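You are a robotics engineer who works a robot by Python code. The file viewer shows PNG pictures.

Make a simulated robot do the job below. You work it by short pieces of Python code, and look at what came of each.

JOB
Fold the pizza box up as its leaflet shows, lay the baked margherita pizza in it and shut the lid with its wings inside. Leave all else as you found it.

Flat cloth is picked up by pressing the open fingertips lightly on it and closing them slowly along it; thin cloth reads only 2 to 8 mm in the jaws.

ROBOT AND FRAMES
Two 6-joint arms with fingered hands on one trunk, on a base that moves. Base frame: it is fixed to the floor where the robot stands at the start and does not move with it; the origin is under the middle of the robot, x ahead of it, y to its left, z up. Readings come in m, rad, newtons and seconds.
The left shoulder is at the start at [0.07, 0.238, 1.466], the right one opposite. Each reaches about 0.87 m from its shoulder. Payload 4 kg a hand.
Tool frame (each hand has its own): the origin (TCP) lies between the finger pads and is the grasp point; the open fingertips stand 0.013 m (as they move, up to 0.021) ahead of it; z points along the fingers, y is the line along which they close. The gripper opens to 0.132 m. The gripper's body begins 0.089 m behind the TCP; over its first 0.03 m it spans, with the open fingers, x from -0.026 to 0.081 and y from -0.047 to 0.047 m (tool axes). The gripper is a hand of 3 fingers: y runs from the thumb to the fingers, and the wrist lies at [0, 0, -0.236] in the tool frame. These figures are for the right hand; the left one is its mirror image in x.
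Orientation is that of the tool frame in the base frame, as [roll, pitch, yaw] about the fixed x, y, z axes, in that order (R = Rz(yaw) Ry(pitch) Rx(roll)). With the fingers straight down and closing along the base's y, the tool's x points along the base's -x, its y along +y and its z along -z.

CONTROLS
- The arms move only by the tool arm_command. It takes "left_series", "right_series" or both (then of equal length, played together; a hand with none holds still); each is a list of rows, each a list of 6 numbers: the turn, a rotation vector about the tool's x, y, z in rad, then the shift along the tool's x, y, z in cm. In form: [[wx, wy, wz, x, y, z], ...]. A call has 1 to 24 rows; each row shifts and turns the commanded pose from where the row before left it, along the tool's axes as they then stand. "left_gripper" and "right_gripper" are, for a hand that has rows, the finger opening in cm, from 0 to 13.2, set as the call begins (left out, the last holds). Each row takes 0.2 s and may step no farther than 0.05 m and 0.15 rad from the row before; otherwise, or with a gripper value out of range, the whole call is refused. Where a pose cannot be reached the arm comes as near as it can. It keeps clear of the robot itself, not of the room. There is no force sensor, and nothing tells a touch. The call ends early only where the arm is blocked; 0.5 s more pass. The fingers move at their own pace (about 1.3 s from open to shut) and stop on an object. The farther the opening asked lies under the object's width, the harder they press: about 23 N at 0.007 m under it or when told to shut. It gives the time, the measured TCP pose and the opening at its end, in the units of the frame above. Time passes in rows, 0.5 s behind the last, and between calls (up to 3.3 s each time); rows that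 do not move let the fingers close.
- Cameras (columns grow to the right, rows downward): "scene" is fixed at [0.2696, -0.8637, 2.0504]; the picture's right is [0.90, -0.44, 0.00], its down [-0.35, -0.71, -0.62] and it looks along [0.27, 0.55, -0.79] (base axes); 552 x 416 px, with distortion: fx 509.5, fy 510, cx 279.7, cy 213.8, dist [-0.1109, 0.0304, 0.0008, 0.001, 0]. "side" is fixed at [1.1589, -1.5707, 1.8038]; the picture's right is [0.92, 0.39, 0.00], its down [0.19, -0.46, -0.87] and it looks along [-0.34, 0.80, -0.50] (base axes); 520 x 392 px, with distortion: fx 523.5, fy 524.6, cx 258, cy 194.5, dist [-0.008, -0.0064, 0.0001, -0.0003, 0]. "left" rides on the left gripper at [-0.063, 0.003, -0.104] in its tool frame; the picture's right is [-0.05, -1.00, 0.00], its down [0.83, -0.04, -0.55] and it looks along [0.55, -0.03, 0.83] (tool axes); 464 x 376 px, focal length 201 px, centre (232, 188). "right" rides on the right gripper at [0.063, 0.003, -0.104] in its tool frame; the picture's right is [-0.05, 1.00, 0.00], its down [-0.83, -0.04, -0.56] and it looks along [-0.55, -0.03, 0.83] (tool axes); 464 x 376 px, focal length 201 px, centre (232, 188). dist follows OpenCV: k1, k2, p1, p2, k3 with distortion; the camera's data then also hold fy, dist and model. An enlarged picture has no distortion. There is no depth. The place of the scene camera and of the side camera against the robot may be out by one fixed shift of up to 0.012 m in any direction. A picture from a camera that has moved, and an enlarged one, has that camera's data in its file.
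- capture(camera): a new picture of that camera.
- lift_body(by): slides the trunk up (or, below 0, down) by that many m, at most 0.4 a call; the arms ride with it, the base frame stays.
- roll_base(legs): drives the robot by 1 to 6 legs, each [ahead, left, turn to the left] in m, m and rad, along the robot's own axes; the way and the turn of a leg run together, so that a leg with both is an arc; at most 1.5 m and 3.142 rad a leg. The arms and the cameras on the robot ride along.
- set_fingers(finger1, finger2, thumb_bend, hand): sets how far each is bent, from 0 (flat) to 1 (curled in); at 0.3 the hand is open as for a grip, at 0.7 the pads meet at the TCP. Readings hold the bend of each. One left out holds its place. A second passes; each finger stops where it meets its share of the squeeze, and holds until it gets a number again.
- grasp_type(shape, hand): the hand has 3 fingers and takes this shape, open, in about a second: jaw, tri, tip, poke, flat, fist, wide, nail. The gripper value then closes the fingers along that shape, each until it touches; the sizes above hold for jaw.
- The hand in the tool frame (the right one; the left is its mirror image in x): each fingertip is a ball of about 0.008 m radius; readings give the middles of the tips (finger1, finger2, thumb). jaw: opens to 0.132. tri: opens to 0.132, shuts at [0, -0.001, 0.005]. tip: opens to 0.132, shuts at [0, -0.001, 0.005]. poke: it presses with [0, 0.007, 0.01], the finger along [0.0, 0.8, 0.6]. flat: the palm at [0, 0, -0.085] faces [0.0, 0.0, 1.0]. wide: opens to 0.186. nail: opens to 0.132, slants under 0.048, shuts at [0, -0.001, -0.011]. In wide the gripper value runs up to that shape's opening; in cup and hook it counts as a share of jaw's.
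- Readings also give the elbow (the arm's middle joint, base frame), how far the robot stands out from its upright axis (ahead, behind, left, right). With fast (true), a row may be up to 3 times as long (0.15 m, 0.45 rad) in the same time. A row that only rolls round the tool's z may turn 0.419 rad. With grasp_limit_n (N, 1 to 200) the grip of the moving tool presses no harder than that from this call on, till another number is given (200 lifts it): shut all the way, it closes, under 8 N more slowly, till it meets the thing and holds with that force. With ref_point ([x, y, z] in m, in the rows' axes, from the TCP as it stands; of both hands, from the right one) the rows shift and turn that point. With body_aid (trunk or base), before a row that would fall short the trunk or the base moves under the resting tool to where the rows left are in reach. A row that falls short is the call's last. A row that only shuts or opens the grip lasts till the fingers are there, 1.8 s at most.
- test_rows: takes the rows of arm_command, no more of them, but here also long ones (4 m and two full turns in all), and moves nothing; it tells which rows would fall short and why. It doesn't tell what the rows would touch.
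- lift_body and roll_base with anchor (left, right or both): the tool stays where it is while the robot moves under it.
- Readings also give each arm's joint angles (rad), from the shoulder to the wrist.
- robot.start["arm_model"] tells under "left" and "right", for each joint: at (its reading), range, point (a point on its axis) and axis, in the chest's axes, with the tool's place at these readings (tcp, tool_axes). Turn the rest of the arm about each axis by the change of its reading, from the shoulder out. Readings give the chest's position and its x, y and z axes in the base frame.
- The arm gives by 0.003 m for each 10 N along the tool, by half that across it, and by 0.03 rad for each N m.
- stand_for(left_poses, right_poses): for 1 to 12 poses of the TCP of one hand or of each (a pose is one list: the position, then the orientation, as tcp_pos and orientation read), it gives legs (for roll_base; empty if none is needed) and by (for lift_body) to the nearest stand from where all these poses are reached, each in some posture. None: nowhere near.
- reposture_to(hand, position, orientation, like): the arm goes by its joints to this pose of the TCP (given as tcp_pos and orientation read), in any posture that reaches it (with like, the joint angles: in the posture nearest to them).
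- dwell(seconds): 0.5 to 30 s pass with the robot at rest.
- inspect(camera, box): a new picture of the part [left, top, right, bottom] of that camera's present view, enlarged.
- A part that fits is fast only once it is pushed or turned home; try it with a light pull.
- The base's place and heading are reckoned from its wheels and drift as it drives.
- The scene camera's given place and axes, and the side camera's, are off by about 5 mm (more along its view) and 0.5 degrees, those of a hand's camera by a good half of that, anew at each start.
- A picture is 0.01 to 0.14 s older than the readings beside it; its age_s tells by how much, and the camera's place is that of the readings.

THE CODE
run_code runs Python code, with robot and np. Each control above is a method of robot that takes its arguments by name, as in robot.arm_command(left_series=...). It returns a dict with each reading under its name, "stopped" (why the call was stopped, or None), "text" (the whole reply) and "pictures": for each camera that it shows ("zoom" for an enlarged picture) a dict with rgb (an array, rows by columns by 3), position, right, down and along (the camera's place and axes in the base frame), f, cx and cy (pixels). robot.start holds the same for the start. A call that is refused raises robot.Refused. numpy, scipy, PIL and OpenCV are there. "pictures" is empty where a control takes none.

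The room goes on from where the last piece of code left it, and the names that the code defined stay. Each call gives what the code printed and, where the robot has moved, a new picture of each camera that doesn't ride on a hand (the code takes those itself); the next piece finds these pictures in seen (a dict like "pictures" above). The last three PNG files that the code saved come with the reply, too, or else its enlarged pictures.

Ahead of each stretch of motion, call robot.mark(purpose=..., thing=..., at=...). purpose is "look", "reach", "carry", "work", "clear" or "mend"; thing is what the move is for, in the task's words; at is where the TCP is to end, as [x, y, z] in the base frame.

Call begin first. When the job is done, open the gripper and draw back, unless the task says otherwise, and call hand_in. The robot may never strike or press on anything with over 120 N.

Request:
begin()

```text
The code runs in /workdir/runs/start0.
clock: 0.0
left_tcp_pos: [0.5642, 0.1639, 1.0177]
left_orientation: [-3.14, -0.001, 3.141]
left_finger_gap: 0.1322
left_shape: jaw
left_bend: [0.3, 0.3, 0.3]
left_fingertips: [[-0.0121, 0.0739, 0.0045], [0.0119, 0.0741, 0.0049], [-0.0006, -0.0758, 0.0043]]
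left_joint angles: [0.506, -0.169, 0.0, 1.316, -0.152, -1.824, 1.616]
left_elbow: [0.2496, 0.1841, 1.2052]
right_tcp_pos: [0.4004, -0.6174, 1.1175]
right_orientation: [-3.141, -0.003, -3.141]
right_finger_gap: 0.1317
right_shape: jaw
right_bend: [0.3, 0.3, 0.3]
right_fingertips: [[0.0121, 0.0742, 0.005], [-0.0109, 0.0738, 0.0048], [-0.0001, -0.0749, 0.0044]]
right_joint angles: [-0.19, 1.449, 0.0, 1.477, 1.468, -1.37, -1.667]
right_elbow: [0.0907, -0.5547, 1.4238]
trunk travel left (down, up): [-0.912, 0.028]
robot x, y, heading: [-0.0003, -0.0016, 0.0]
stands out: [0.652, 0.235, 0.299, 0.703]
chest position: [0.0041, -0.0024, 1.4659]
chest axes: [[1.0, 0.0, -0.0023], [0.0, 1.0, 0.0016], [0.0023, -0.0016, 1.0]]
at 0 s; pictures: scene, side
```

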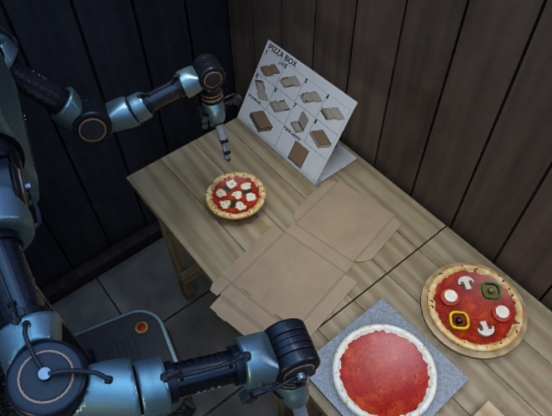

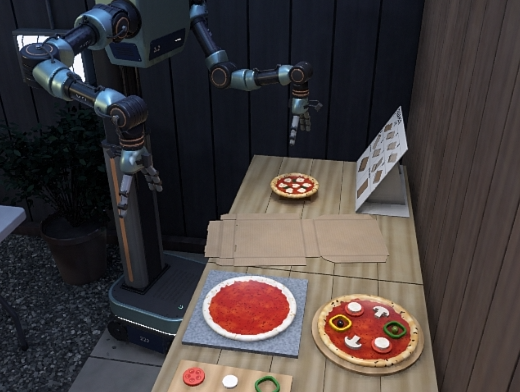

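```python
from PIL import Image
print(robot.start.keys())
def save(p,name,scale=1):
    im=Image.fromarray(p['rgb'])
    if scale!=1: im=im.resize((int(im.width*scale),int(im.height*scale)),Image.LANCZOS)
    im.save(name)
r=robot.inspect(camera='scene',box=[230,35,365,190]); z1=r['pictures']['zoom']; print({k:v for k,v in z1.items() if k!='rgb'}, z1['rgb'].shape)
save(z1,'leaf.png')
r=robot.inspect(camera='scene',box=[195,165,415,345]); z2=r['pictures']['zoom']; save(z2,'box.png')
r=robot.inspect(camera='side',box=[195,160,405,280]); z3=r['pictures']['zoom']; save(z3,'box2.png')
print(r['text'])
print(robot.start['arm_model'])
```

```text
dict_keys(['stopped', 'text', 'clock', 'left_tcp_pos', 'left_orientation', 'left_finger_gap', 'left_shape', 'left_bend', 'left_fingertips', 'left_joint angles', 'left_elbow', 'right_tcp_pos', 'right_orientation', 'right_finger_gap', 'right_shape', 'right_bend', 'right_fingertips', 'right_joint angles', 'right_elbow', 'trunk travel left (down, up)', 'robot x, y, heading', 'stands out', 'chest position', 'chest axes', 'pictures', 'arm_model'])
{'position': array([ 0.2696, -0.8637,  2.0504]), 'right': array([ 0.8983, -0.4393,  0.    ]), 'down': array([-0.3456, -0.7068, -0.6173]), 'along': array([ 0.2712,  0.5545, -0.7868]), 'f': 1345.2, 'cx': 228.2, 'cy': 479.9, 'age_s': 0.025} (417, 552, 3)
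2.47 times; it has an f, cx and cy of its own
{'left': {'at': [0.50632, -0.1686, 0.0, 1.31598, -0.15149, -1.82439, 1.6153], 'range': [[-1.15192, 2.96706], [-0.40143, 2.56563], [0.0, 0.0], [0.03491, 2.51327], [-2.86234, 2.86234], [-2.00713, 2.00713], [-3.00197, 3.00197]], 'point': [[0.0666, 0.1702, 0.0003], [0.0666, 0.24, 0.0002], [0.1128, 0.2237, -0.0826], [0.2466, 0.1858, -0.2611], [0.3515, 0.1766, -0.2641], [0.5587, 0.1677, -0.2095], [0.5589, 0.1675, -0.2645]], 'axis': [[0.0, -1.0, 0.0016], [0.8734, 0.0008, 0.4869], [0.0, 0.0, 0.0], [-0.0817, -0.9856, 0.1481], [-0.9662, 0.0419, -0.2543], [-0.0439, -0.999, 0.0021], [-0.0035, 0.0023, 1.0]], 'slides': [False, False, False, False, False, False, False], 'tcp': [0.5595, 0.1671, -0.4458], 'tool_axes': [[-1.0, -0.0007, -0.0035], [-0.0007, 1.0, -0.0023], [0.0035, -0.0023, -1.0]]}, 'right': {'at': [-0.18989, 1.44932, 0.0, 1.47585, 1.46765, -1.36939, -1.66679], 'range': [[-1.15192, 2.96706], [-0.40143, 2.56563], [0.0, 0.0], [0.03491, 2.51327], [-2.86234, 2.86234], [-2.00713, 2.00713], [-3.00197, 3.00197]], 'point': [[0.0666, -0.1656, 0.0009], [0.0666, -0.2354, 0.001], [0.0644, -0.3309, -0.0103], [0.0887, -0.5536, -0.0423], [0.1838, -0.5927, -0.0651], [0.3931, -0.613, -0.1074], [0.3933, -0.6131, -0.1624]], 'axis': [[0.0, -1.0, 0.0016], [-0.9824, 0.0003, 0.1865], [0.0, 0.0, 0.0], [0.1852, -0.1197, 0.9754], [0.9759, -0.0944, -0.1969], [-0.096, -0.9954, 0.0016], [0.0032, -0.0019, -1.0]], 'slides': [False, False, False, False, False, False, False], 'tcp': [0.3939, -0.6134, -0.3437], 'tool_axes': [[-1.0, 0.0001, -0.0032], [0.0001, 1.0, -0.0019], [0.0032, -0.0019, -1.0]]}}
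at 0 s; pictures: leaf.png, box.png, box2.png
```

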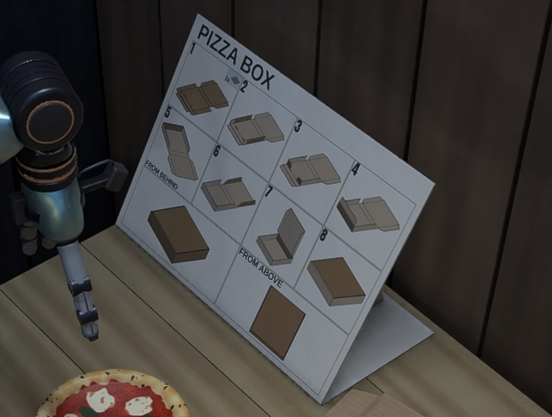

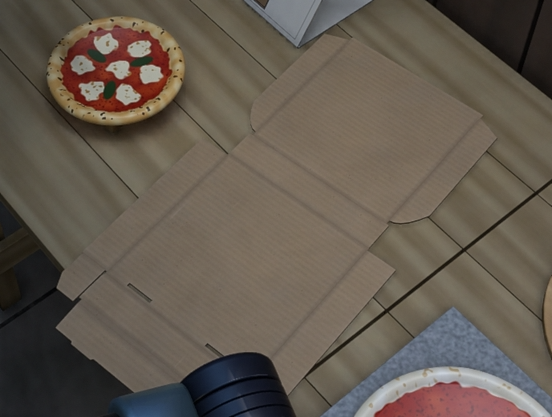

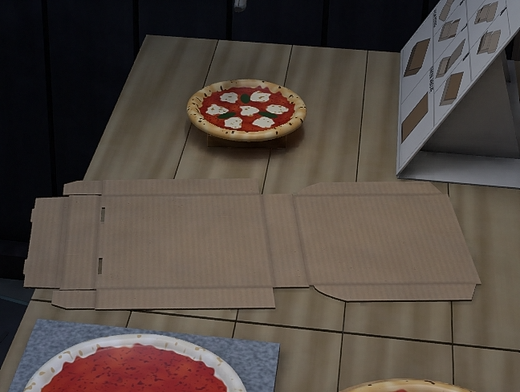

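```python
r=robot.inspect(camera='scene',box=[245,50,320,115]); save(r['pictures']['zoom'],'a.png',2)
r=robot.inspect(camera='scene',box=[275,85,355,160]); save(r['pictures']['zoom'],'b.png',2)
r=robot.capture(camera='left'); pl=r['pictures']['left']; save(pl,'c.png',2)
print({k:v for k,v in pl.items() if k!='rgb'})
```

```text
{'position': array([0.627 , 0.1656, 1.1203]), 'right': array([ 0.0521, -0.9986, -0.0011]), 'down': array([-0.8297, -0.0439,  0.5564]), 'along': array([-0.5558, -0.028 , -0.8309]), 'f': 201.2, 'cx': 232.0, 'cy': 188.0, 'age_s': 0.053}
at 0 s; pictures: a.png, b.png, c.png
```

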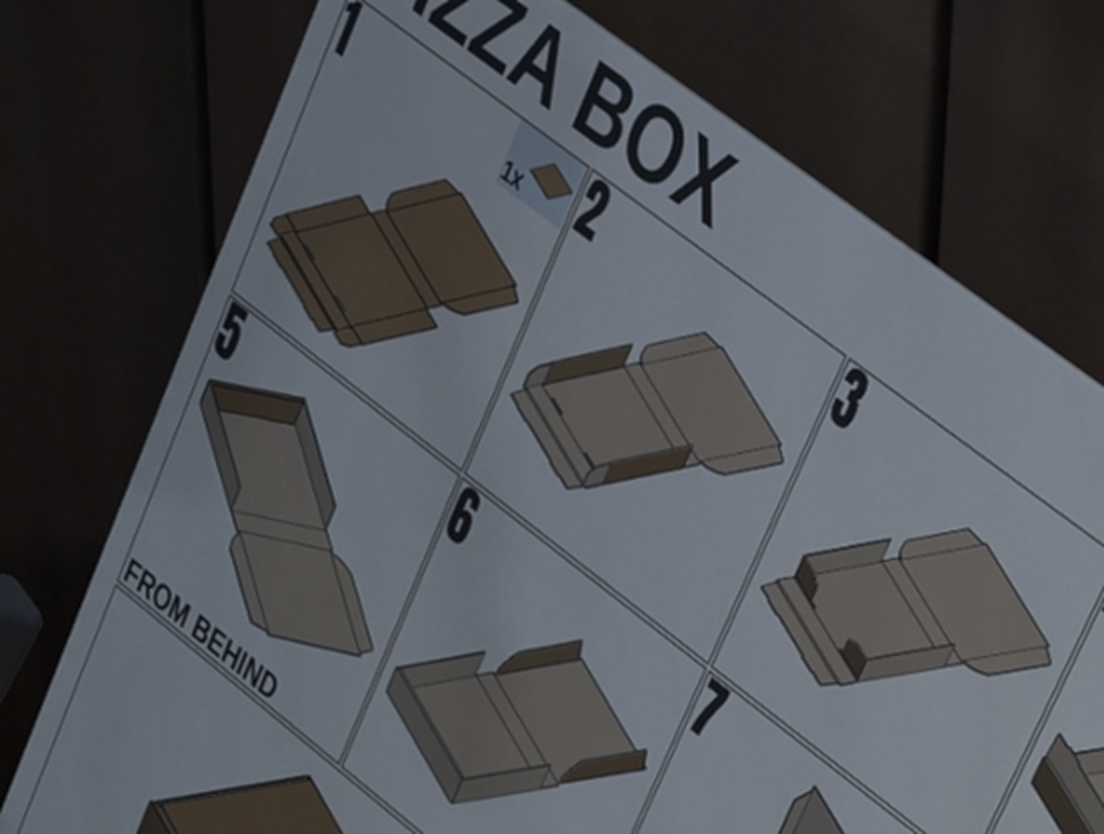

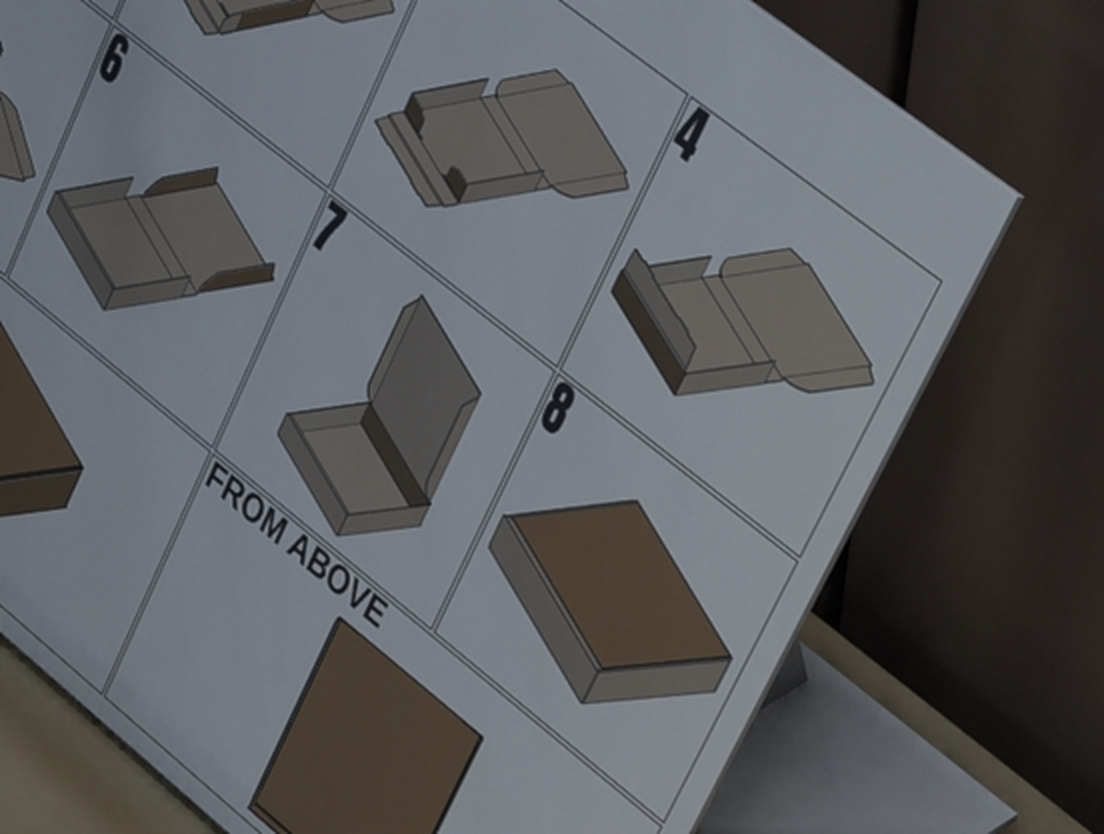

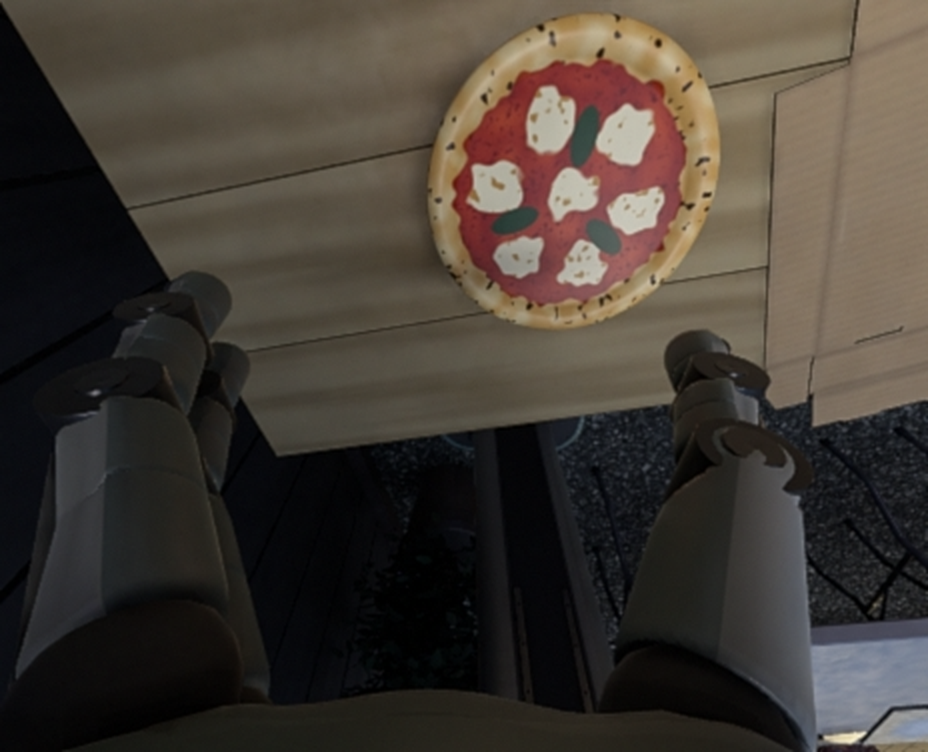

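```python
import cv2
def zoom(cam,box,name=None,scale=2,gain=1.0):
    r=robot.inspect(camera=cam,box=box); p=r['pictures']['zoom']
    if name:
        a=np.clip(p['rgb'].astype(float)*gain,0,255).astype(np.uint8)
        im=Image.fromarray(a); im=im.resize((int(im.width*scale),int(im.height*scale)),Image.LANCZOS); im.save(name)
    return p
zoom('scene',[250,55,300,95],'a.png',2,1.8)
zoom('scene',[285,80,350,130],'b.png',2,1.8)
zoom('scene',[246,78,296,118],'c.png',2,1.8)
```

```text
at 0 s; pictures: a.png, b.png, c.png
```

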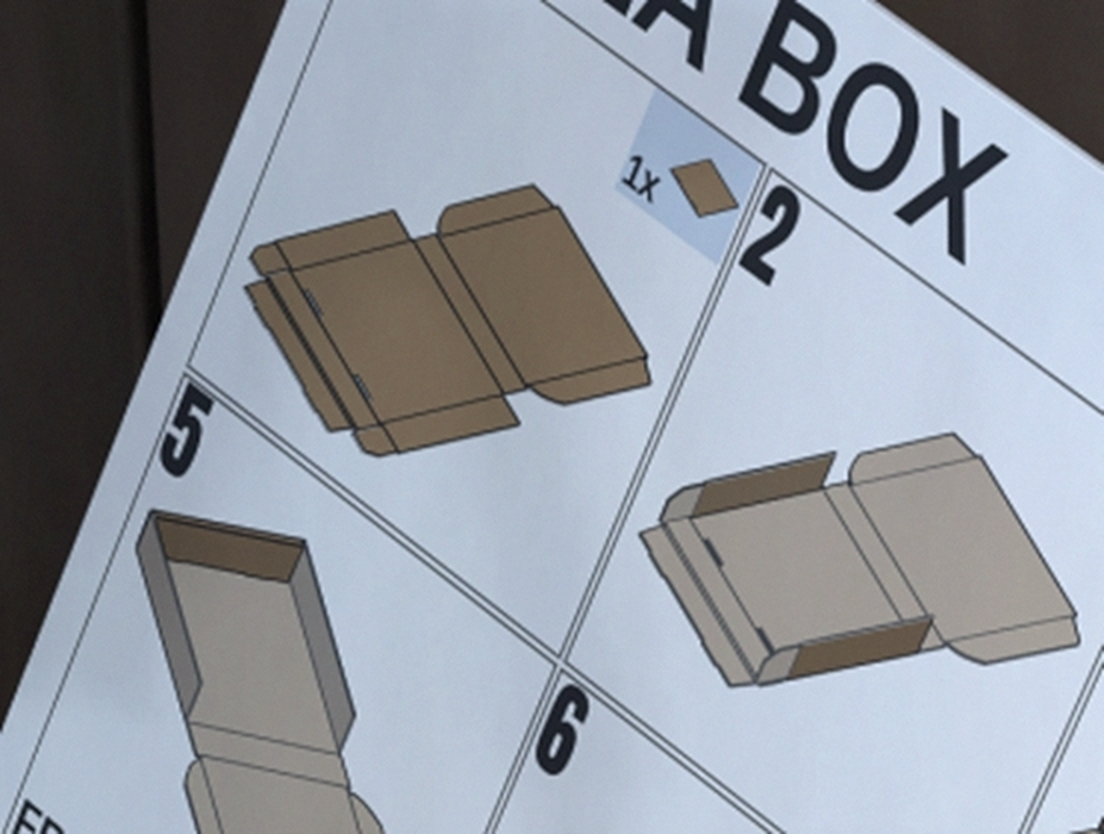

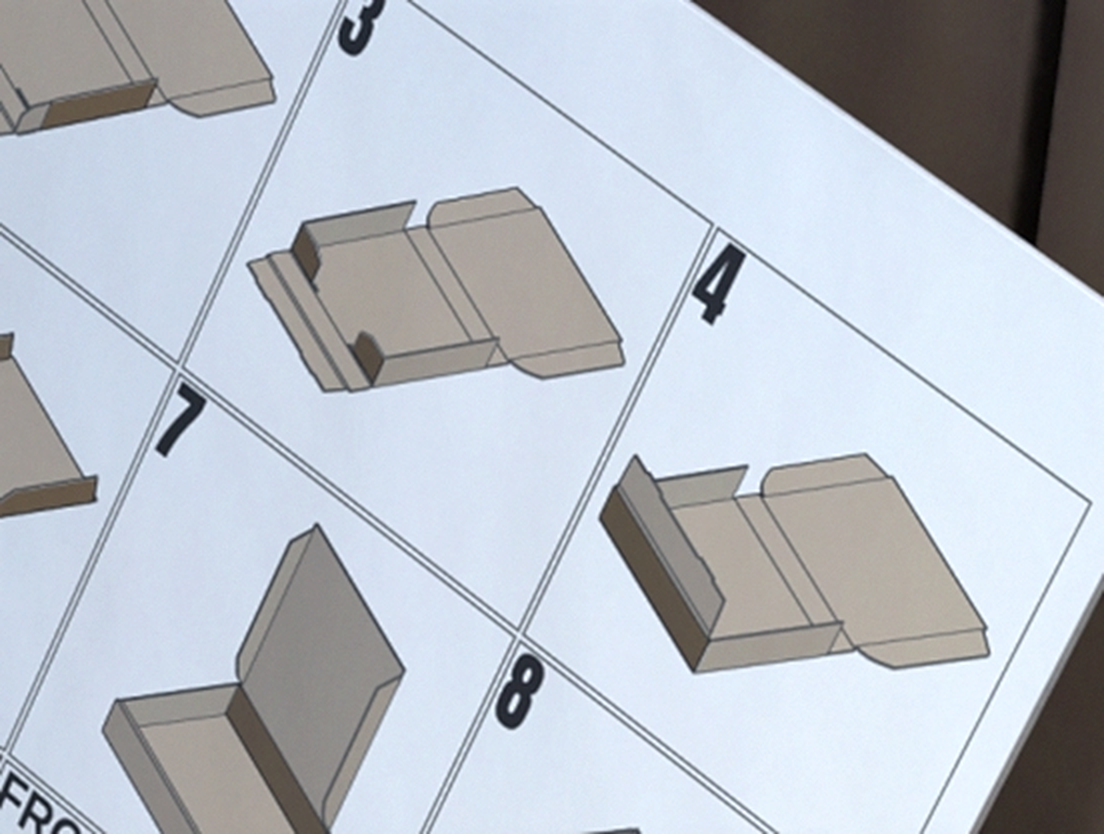

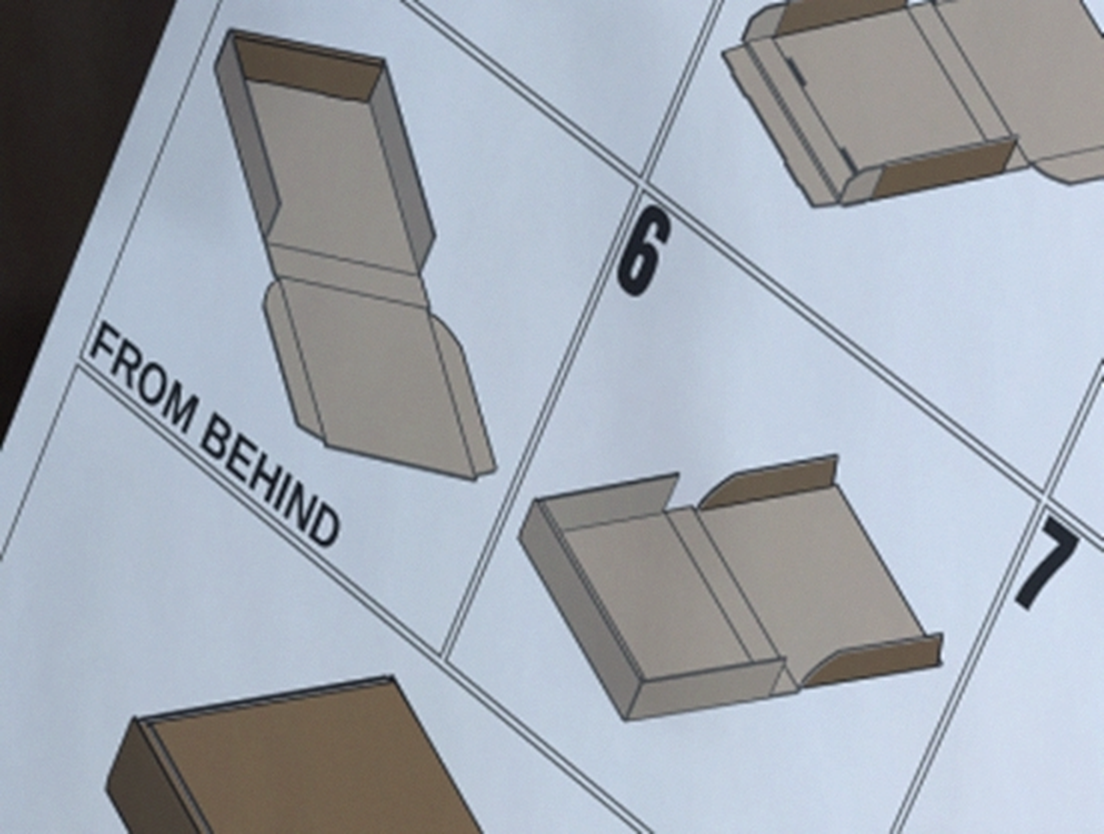

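```python
P={}
P['s1']=zoom('scene',[200,255,292,335],'a.png',2,1.4)
P['s2']=zoom('scene',[265,170,405,275],'b.png',2,1.4)
P['s3']=zoom('scene',[260,245,370,345],'c.png',2,1.4)
for k in P: print(k,P[k]['rgb'].shape,P[k]['f'],P[k]['cx'],P[k]['cy'])
```

```text
s1 (417, 552, 3) 2626.7 451.5 -212.3
s2 (417, 552, 3) 1996.3 57.5 174.2
s3 (417, 552, 3) 2100.5 128.8 -128.6
at 0 s; pictures: a.png, b.png, c.png
```

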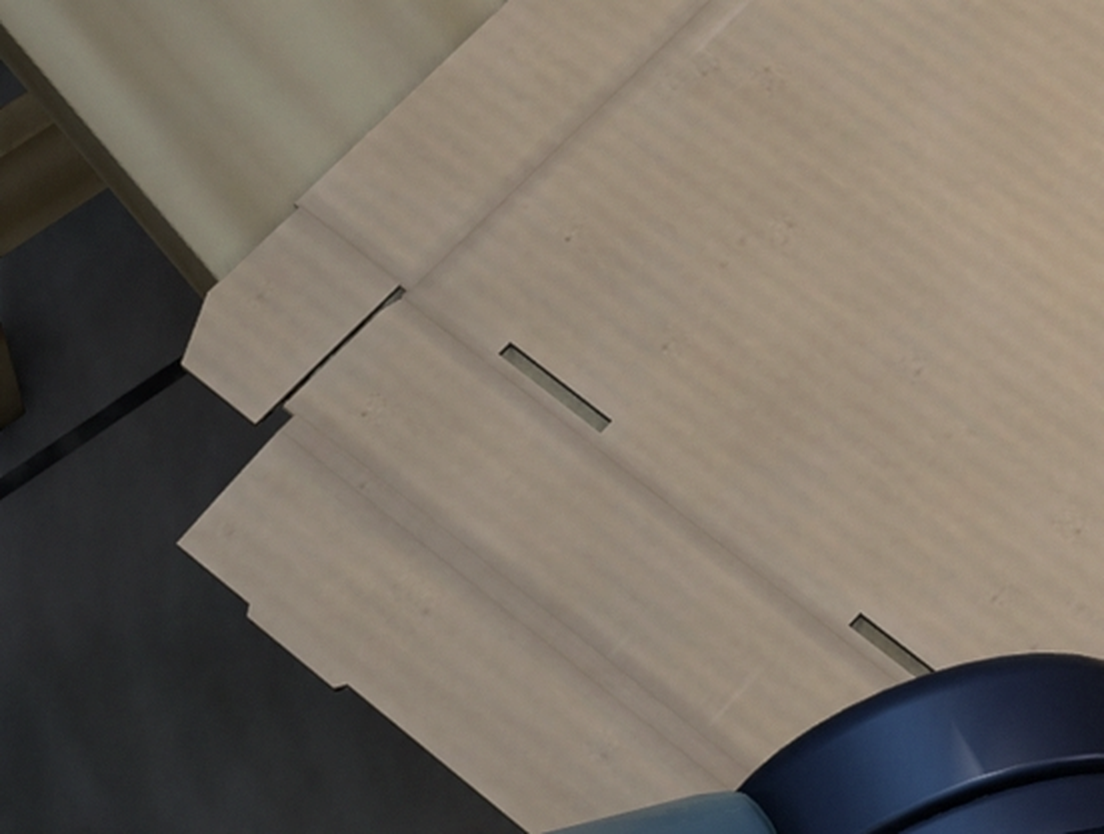

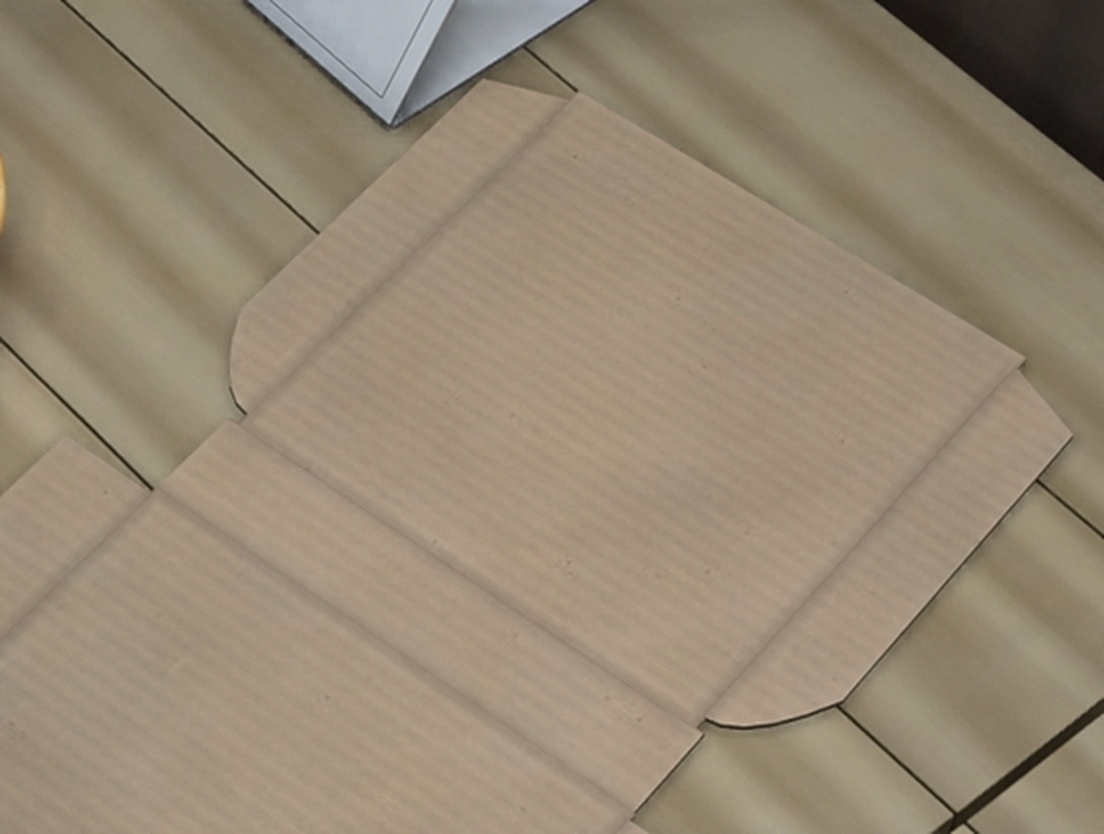

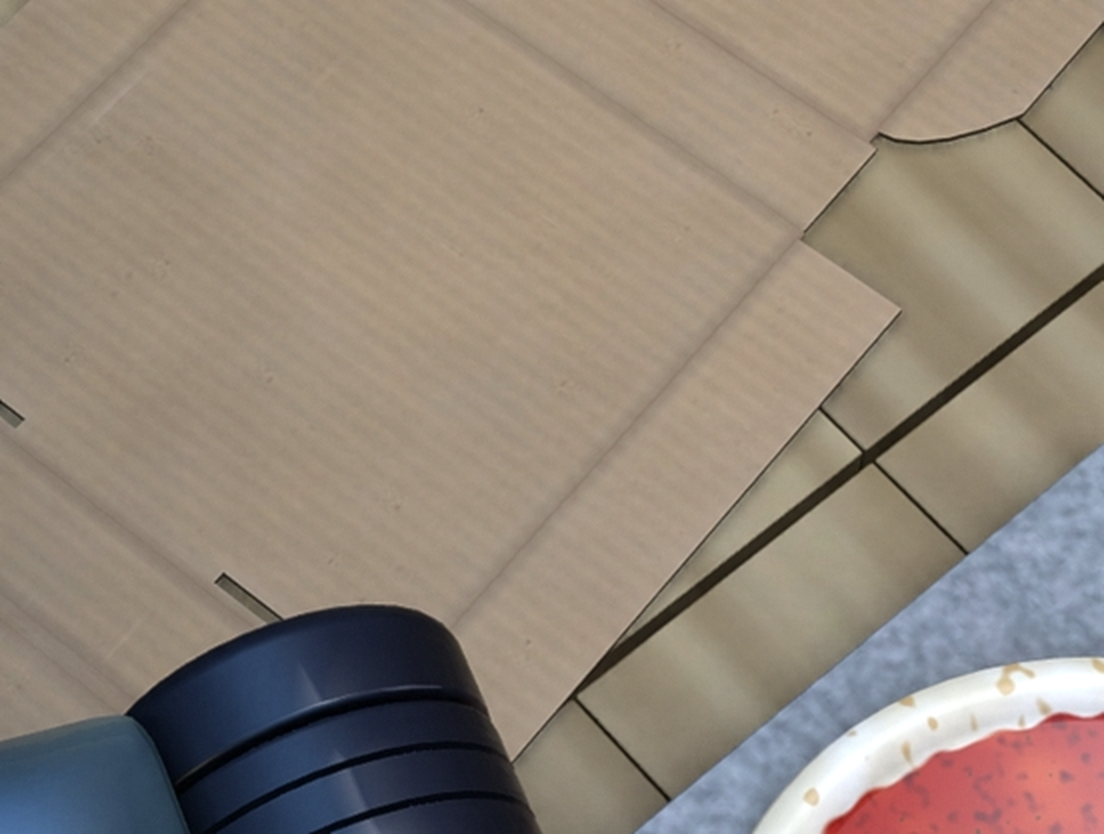

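```python
P['d1']=zoom('side',[200,205,286,275],'a.png',2,1.4)
P['d2']=zoom('side',[290,200,396,275],'b.png',2,1.4)
P['d3']=zoom('side',[262,160,330,212],'c.png',2,1.4)
for k in P: print(k,P[k]['rgb'].shape,P[k]['f'],P[k]['cx'],P[k]['cy'])
```

```text
s1 (417, 552, 3) 2626.7 451.5 -212.3
s2 (417, 552, 3) 1996.3 57.5 174.2
s3 (417, 552, 3) 2100.5 128.8 -128.6
d1 (392, 520, 3) 2934.5 343.8 -58.9
d2 (392, 520, 3) 2563.7 -156.7 -14.7
d3 (392, 520, 3) 3949.8 -26.8 259.7
at 0 s; pictures: a.png, b.png, c.png
```

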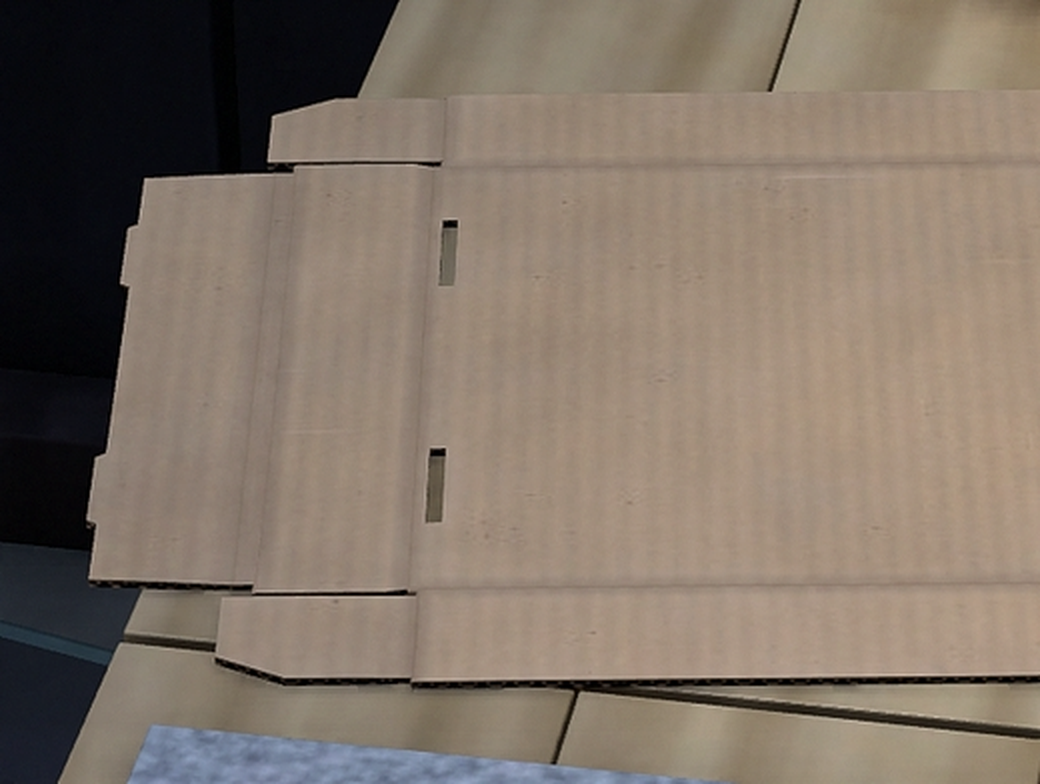

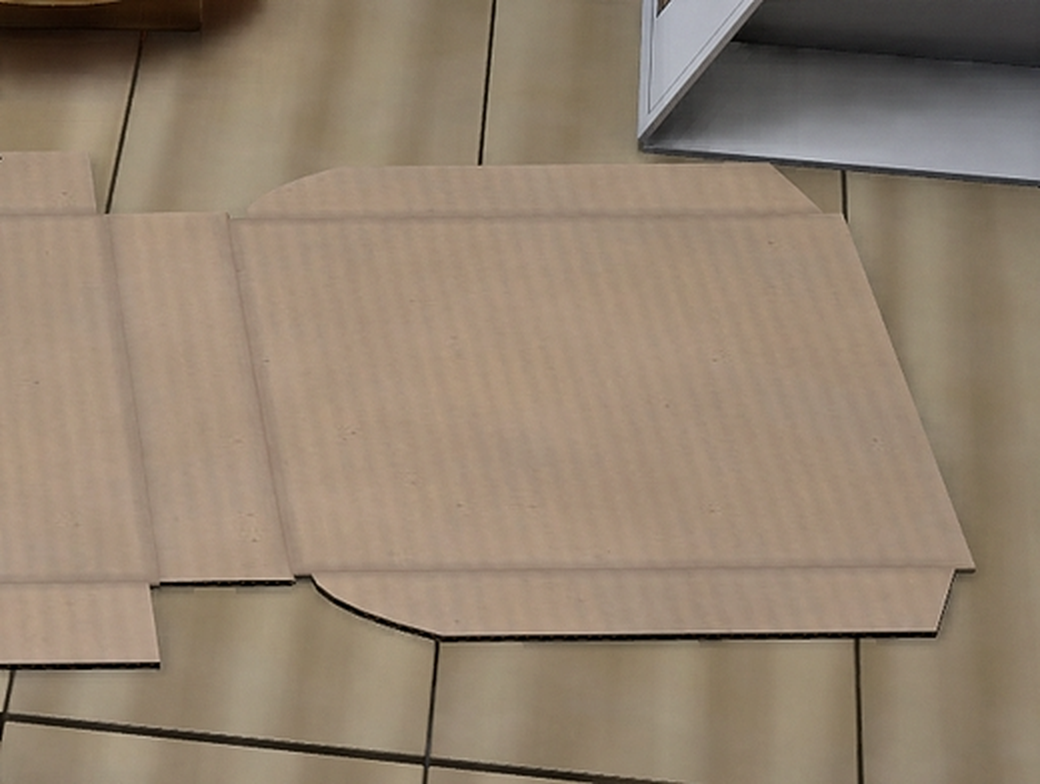

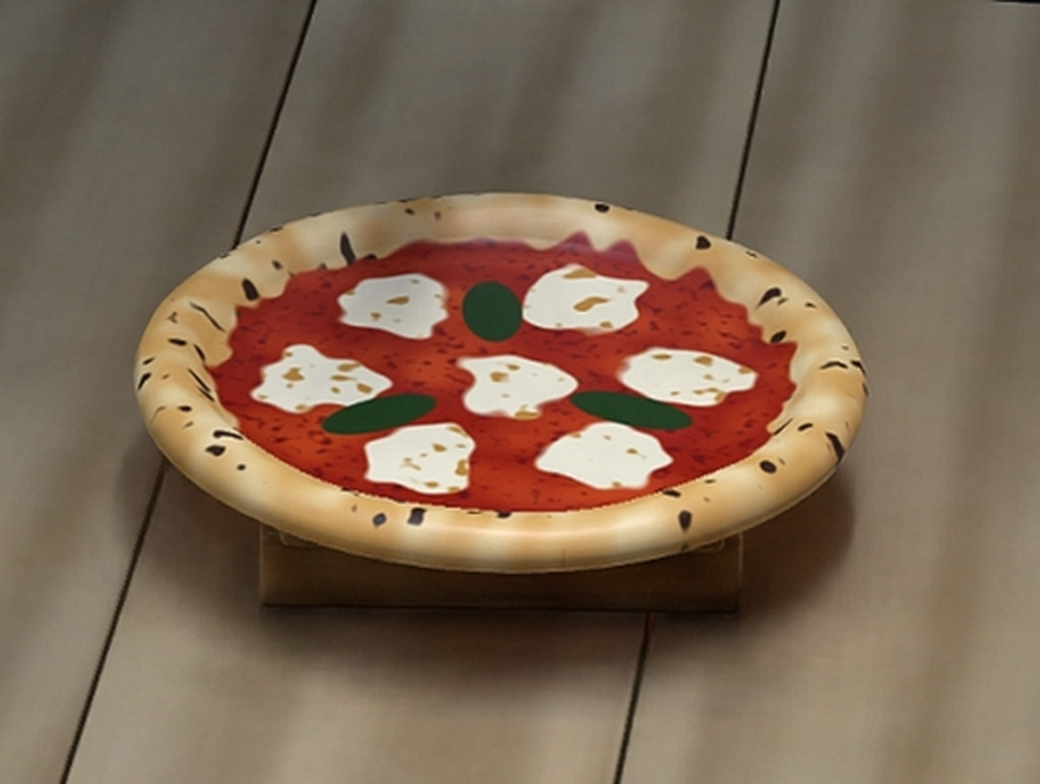

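```python
def ray(p,u,v,s=2):
    # u,v in the picture scaled by s
    x=((u+0.5)/s-0.5-p['cx'])/p['f']; y=((v+0.5)/s-0.5-p['cy'])/p.get('fy',p['f'])
    d=p['along']+x*p['right']+y*p['down']; return np.array(p['position'],float),d/np.linalg.norm(d)
def tri(*rs):
    A=np.zeros((3,3));b=np.zeros(3)
    for o,d in rs:
        M=np.eye(3)-np.outer(d,d);A+=M;b+=M@o
    X=np.linalg.solve(A,b)
    return X,[float(np.linalg.norm(np.cross(X-o,d))) for o,d in rs]
def onz(r,z):
    o,d=r; return o+d*(z-o[2])/d[2]
np.set_printoptions(precision=4,suppress=True,linewidth=150)
pairs={
'flapL':(('s1',178,543),('d1',145,179)),
'earL_in':(('s1',257,422),('d1',269,162)),
'earL_out':(('s1',182,363),('d1',273,115)),
'earL_ch':(('s1',207,294),('d1',336,99)),
'wallL_front':(('s1',296,205),('d1',447,96)),
'cornerFL':(('s1',402,287),('d1',442,162)),
'slotL_a':(('s1',510,343),('d1',458,220)),
'slotR_a':(('s1',861,614),('d1',446,448)),
'lidL':(('s2',579,92),('d2',843,214)),
'lidR':(('s2',1025,359),('d2',974,569)),
'wingR_far':(('s2',1072,435),('d2',937,631)),
'wingL_far':(('s2',484,79),('d2',769,163)),
'wingR_near':(('s2',843,702),('d2',441,635)),
'backR':(('s2',703,735),('d2',294,579)),
'backL':(('s2',229,419),('d2',228,212)),
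'wallL_back':(('s2',68,436),('d2',88,152)),
'wallR_back':(('s3',900,312),('d2',159,661)),
}
T={}
for k,(a,b) in pairs.items():
    X,e=tri(ray(P[a[0]],a[1],a[2]),ray(P[b[0]],b[1],b[2])); T[k]=X; print(k,X,np.round(e,4))
```

```text
flapL [ 0.3848 -0.1898  0.7966] [0.0017 0.0017]
earL_in [ 0.4168 -0.1656  0.797 ] [0.0019 0.0019]
earL_out [ 0.4053 -0.1398  0.797 ] [0.0018 0.0018]
earL_ch [ 0.4193 -0.1224  0.7965] [0.0018 0.0018]
wallL_front [ 0.4518 -0.1069  0.7966] [0.0017 0.0017]
cornerFL [ 0.4679 -0.1445  0.7974] [0.0019 0.0019]
slotL_a [ 0.4874 -0.1739  0.7979] [0.002 0.002]
slotR_a [ 0.5374 -0.2896  0.7997] [0.002 0.002]
lidL [0.9304 0.0497 0.8017] [0.0043 0.0043]
lidR [ 1.0163 -0.1519  0.8037] [0.0046 0.0046]
wingR_far [ 1.0117 -0.1912  0.8041] [0.0042 0.0042]
wingL_far [0.898  0.0729 0.8024] [0.0043 0.0043]
wingR_near [ 0.8654 -0.2565  0.804 ] [0.0036 0.0036]
backR [ 0.8124 -0.245   0.8025] [0.0031 0.0031]
backL [ 0.7228 -0.0364  0.8   ] [0.0031 0.0031]
wallL_back [ 0.6622 -0.0165  0.8   ] [0.0034 0.0034]
wallR_back [ 0.7857 -0.3045  0.8027] [0.0028 0.0028]
at 0 s; pictures: none, as the robot has not moved
```

```python
r=robot.capture(camera='right'); pr=r['pictures']['right']; save(pr,'a.png',2)
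P['l1']=zoom('left',[360,130,464,230],'b.png',2,1.2)
P['l2']=zoom('left',[360,0,464,90],'c.png',2,1.2)
for k in ['l1','l2']: print({kk:v for kk,v in P[k].items() if kk!='rgb'})
```

```text
{'position': array([0.627 , 0.1656, 1.1203]), 'right': array([ 0.0521, -0.9986, -0.0011]), 'down': array([-0.8297, -0.0439,  0.5564]), 'along': array([-0.5558, -0.028 , -0.8309]), 'f': 756.4, 'cx': -408.3, 'cy': 218.1, 'age_s': 0.053}
{'position': array([0.627 , 0.1656, 1.1203]), 'right': array([ 0.0521, -0.9986, -0.0011]), 'down': array([-0.8297, -0.0439,  0.5564]), 'along': array([-0.5558, -0.028 , -0.8309]), 'f': 840.5, 'cx': -505.2, 'cy': 785.4, 'age_s': 0.053}
at 0 s; pictures: a.png, b.png, c.png
```

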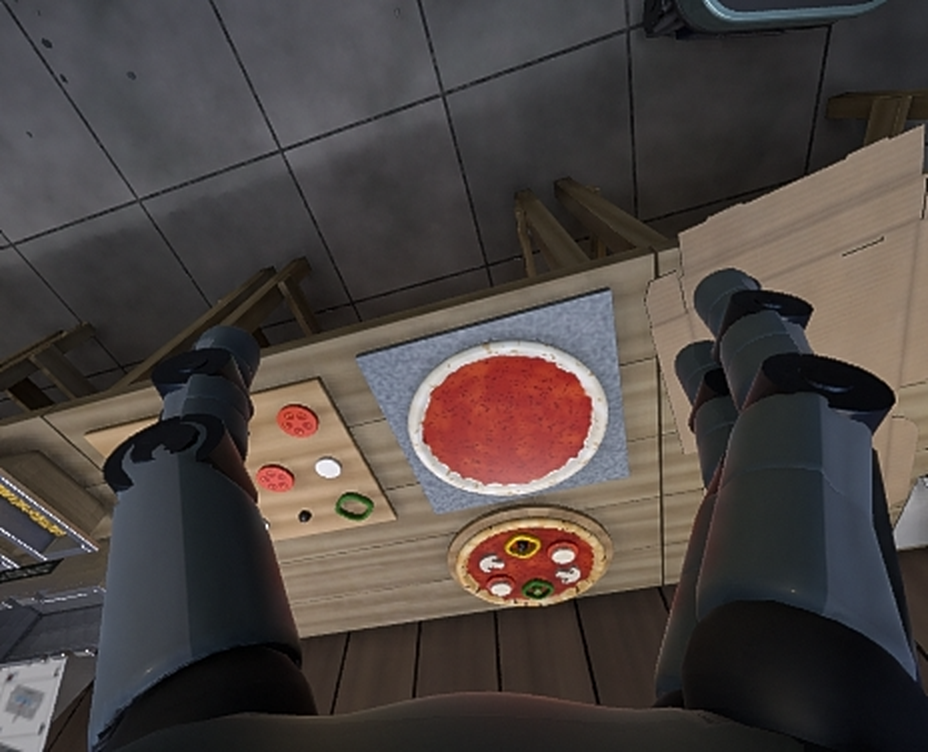

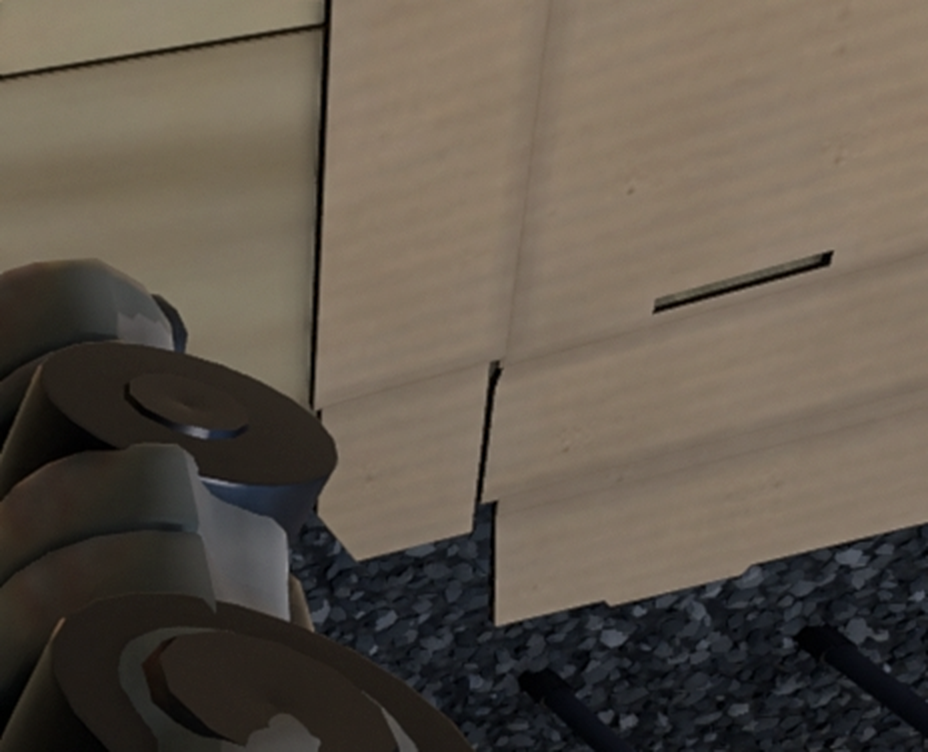

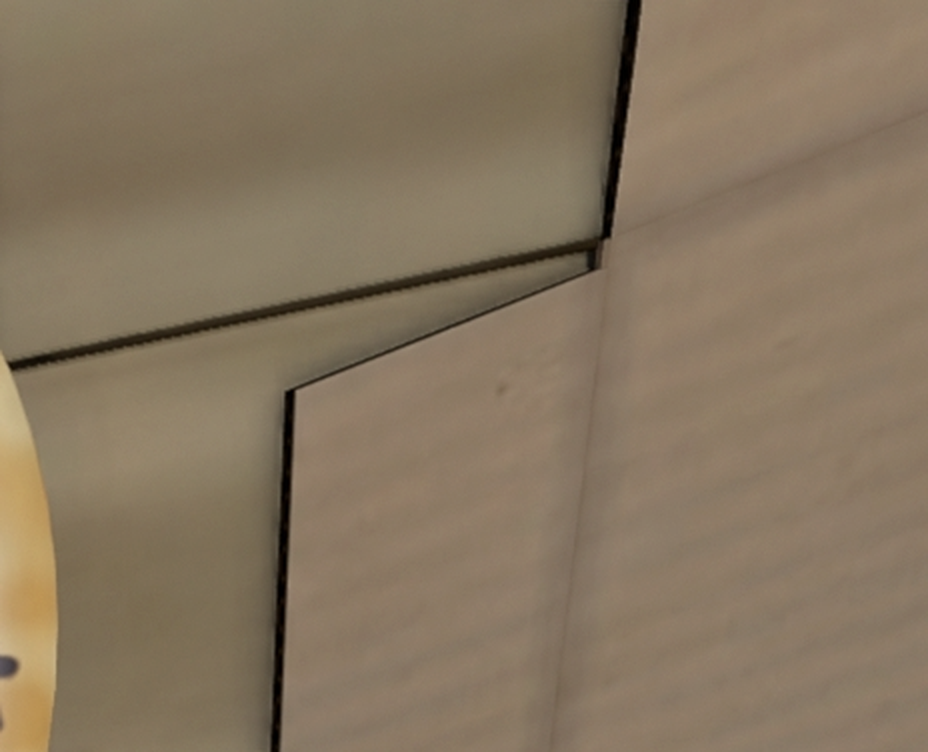

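```python
P['r1']=zoom('right',[315,55,464,175],'a.png',2,1.0)
P['hl_s']=zoom('scene',[195,105,265,175],'b.png',2,1.8)
P['hr_d']=zoom('side',[95,150,181,225],'c.png',2,2.2)
```

```text
at 0 s; pictures: a.png, b.png, c.png
```

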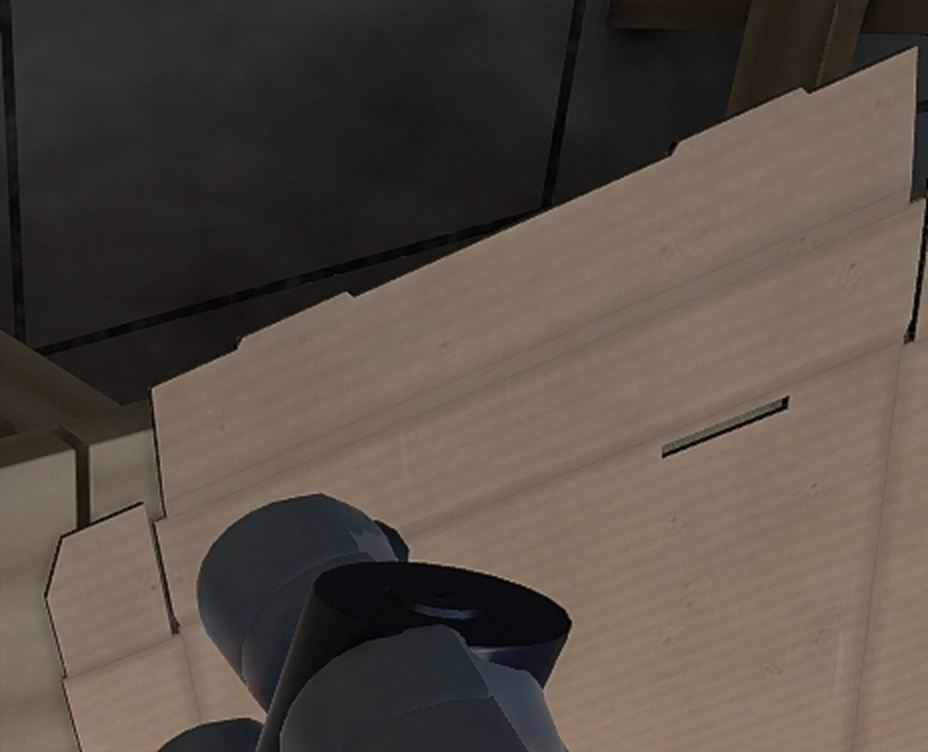

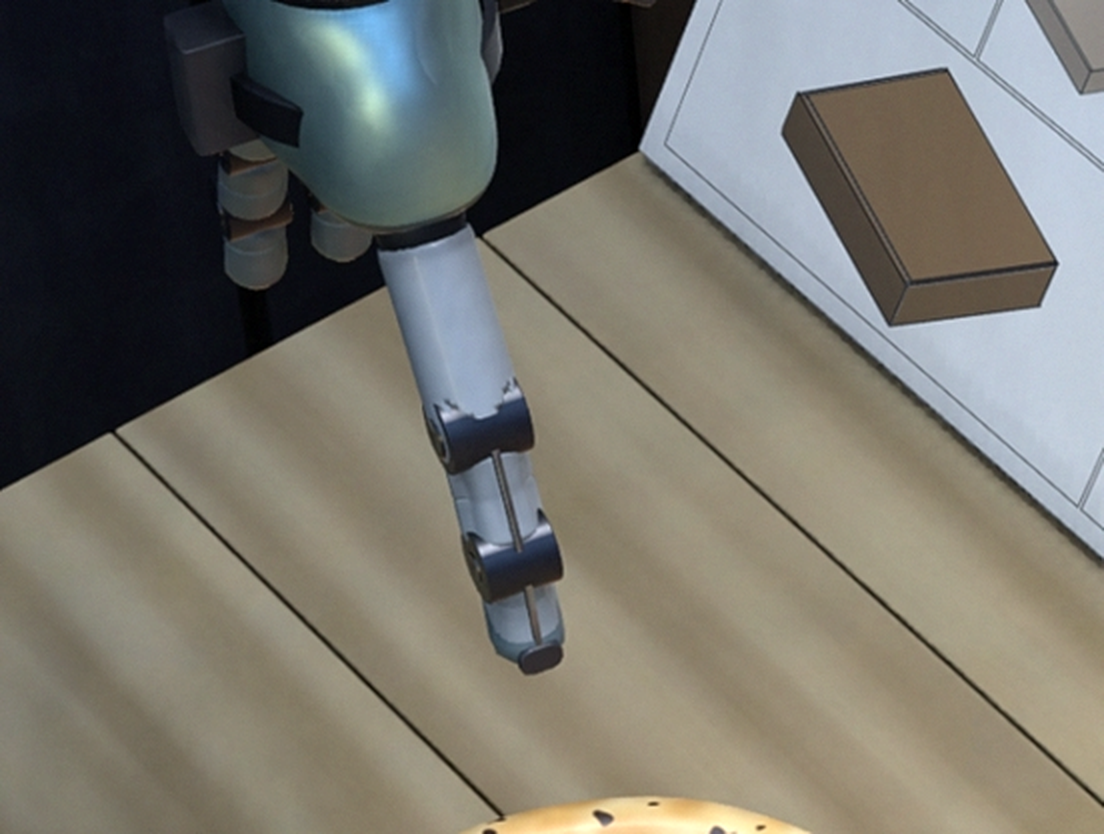

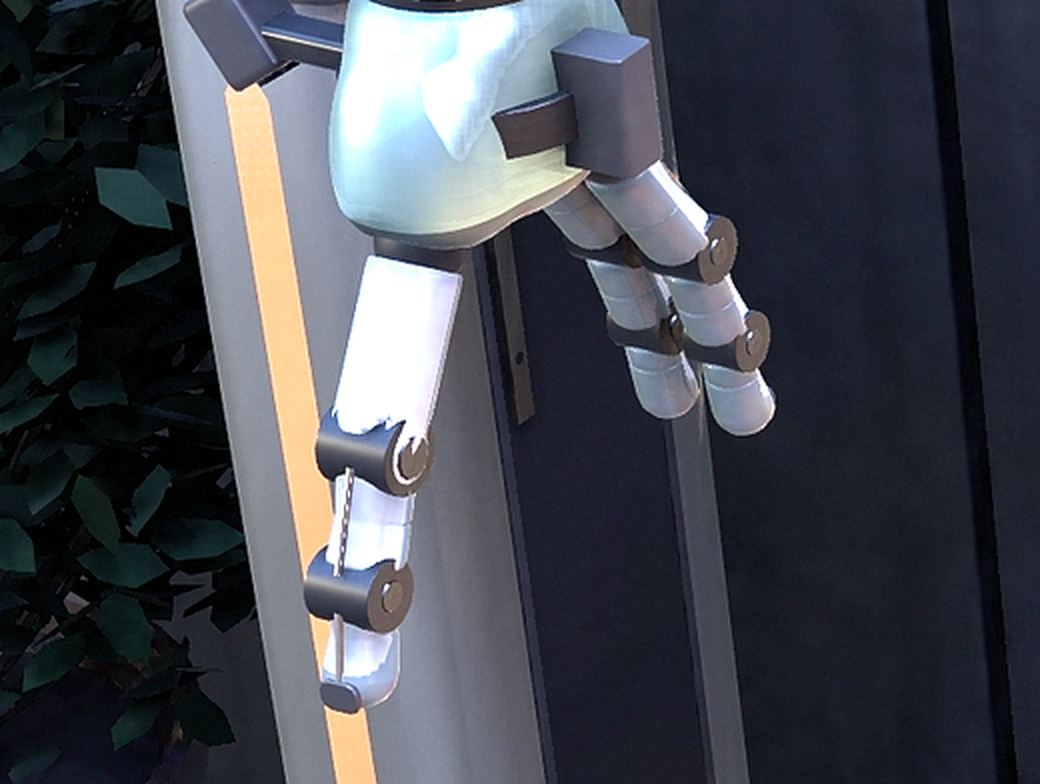

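```python
P['hl_d']=zoom('side',[270,85,346,150],'a.png',2,2.0)
P['pz_s']=zoom('scene',[195,160,280,230],'b.png',2,1.2)
P['lf_d']=zoom('side',[345,100,425,225],'c.png',2,1.2)
```

```text
at 0 s; pictures: a.png, b.png, c.png
```

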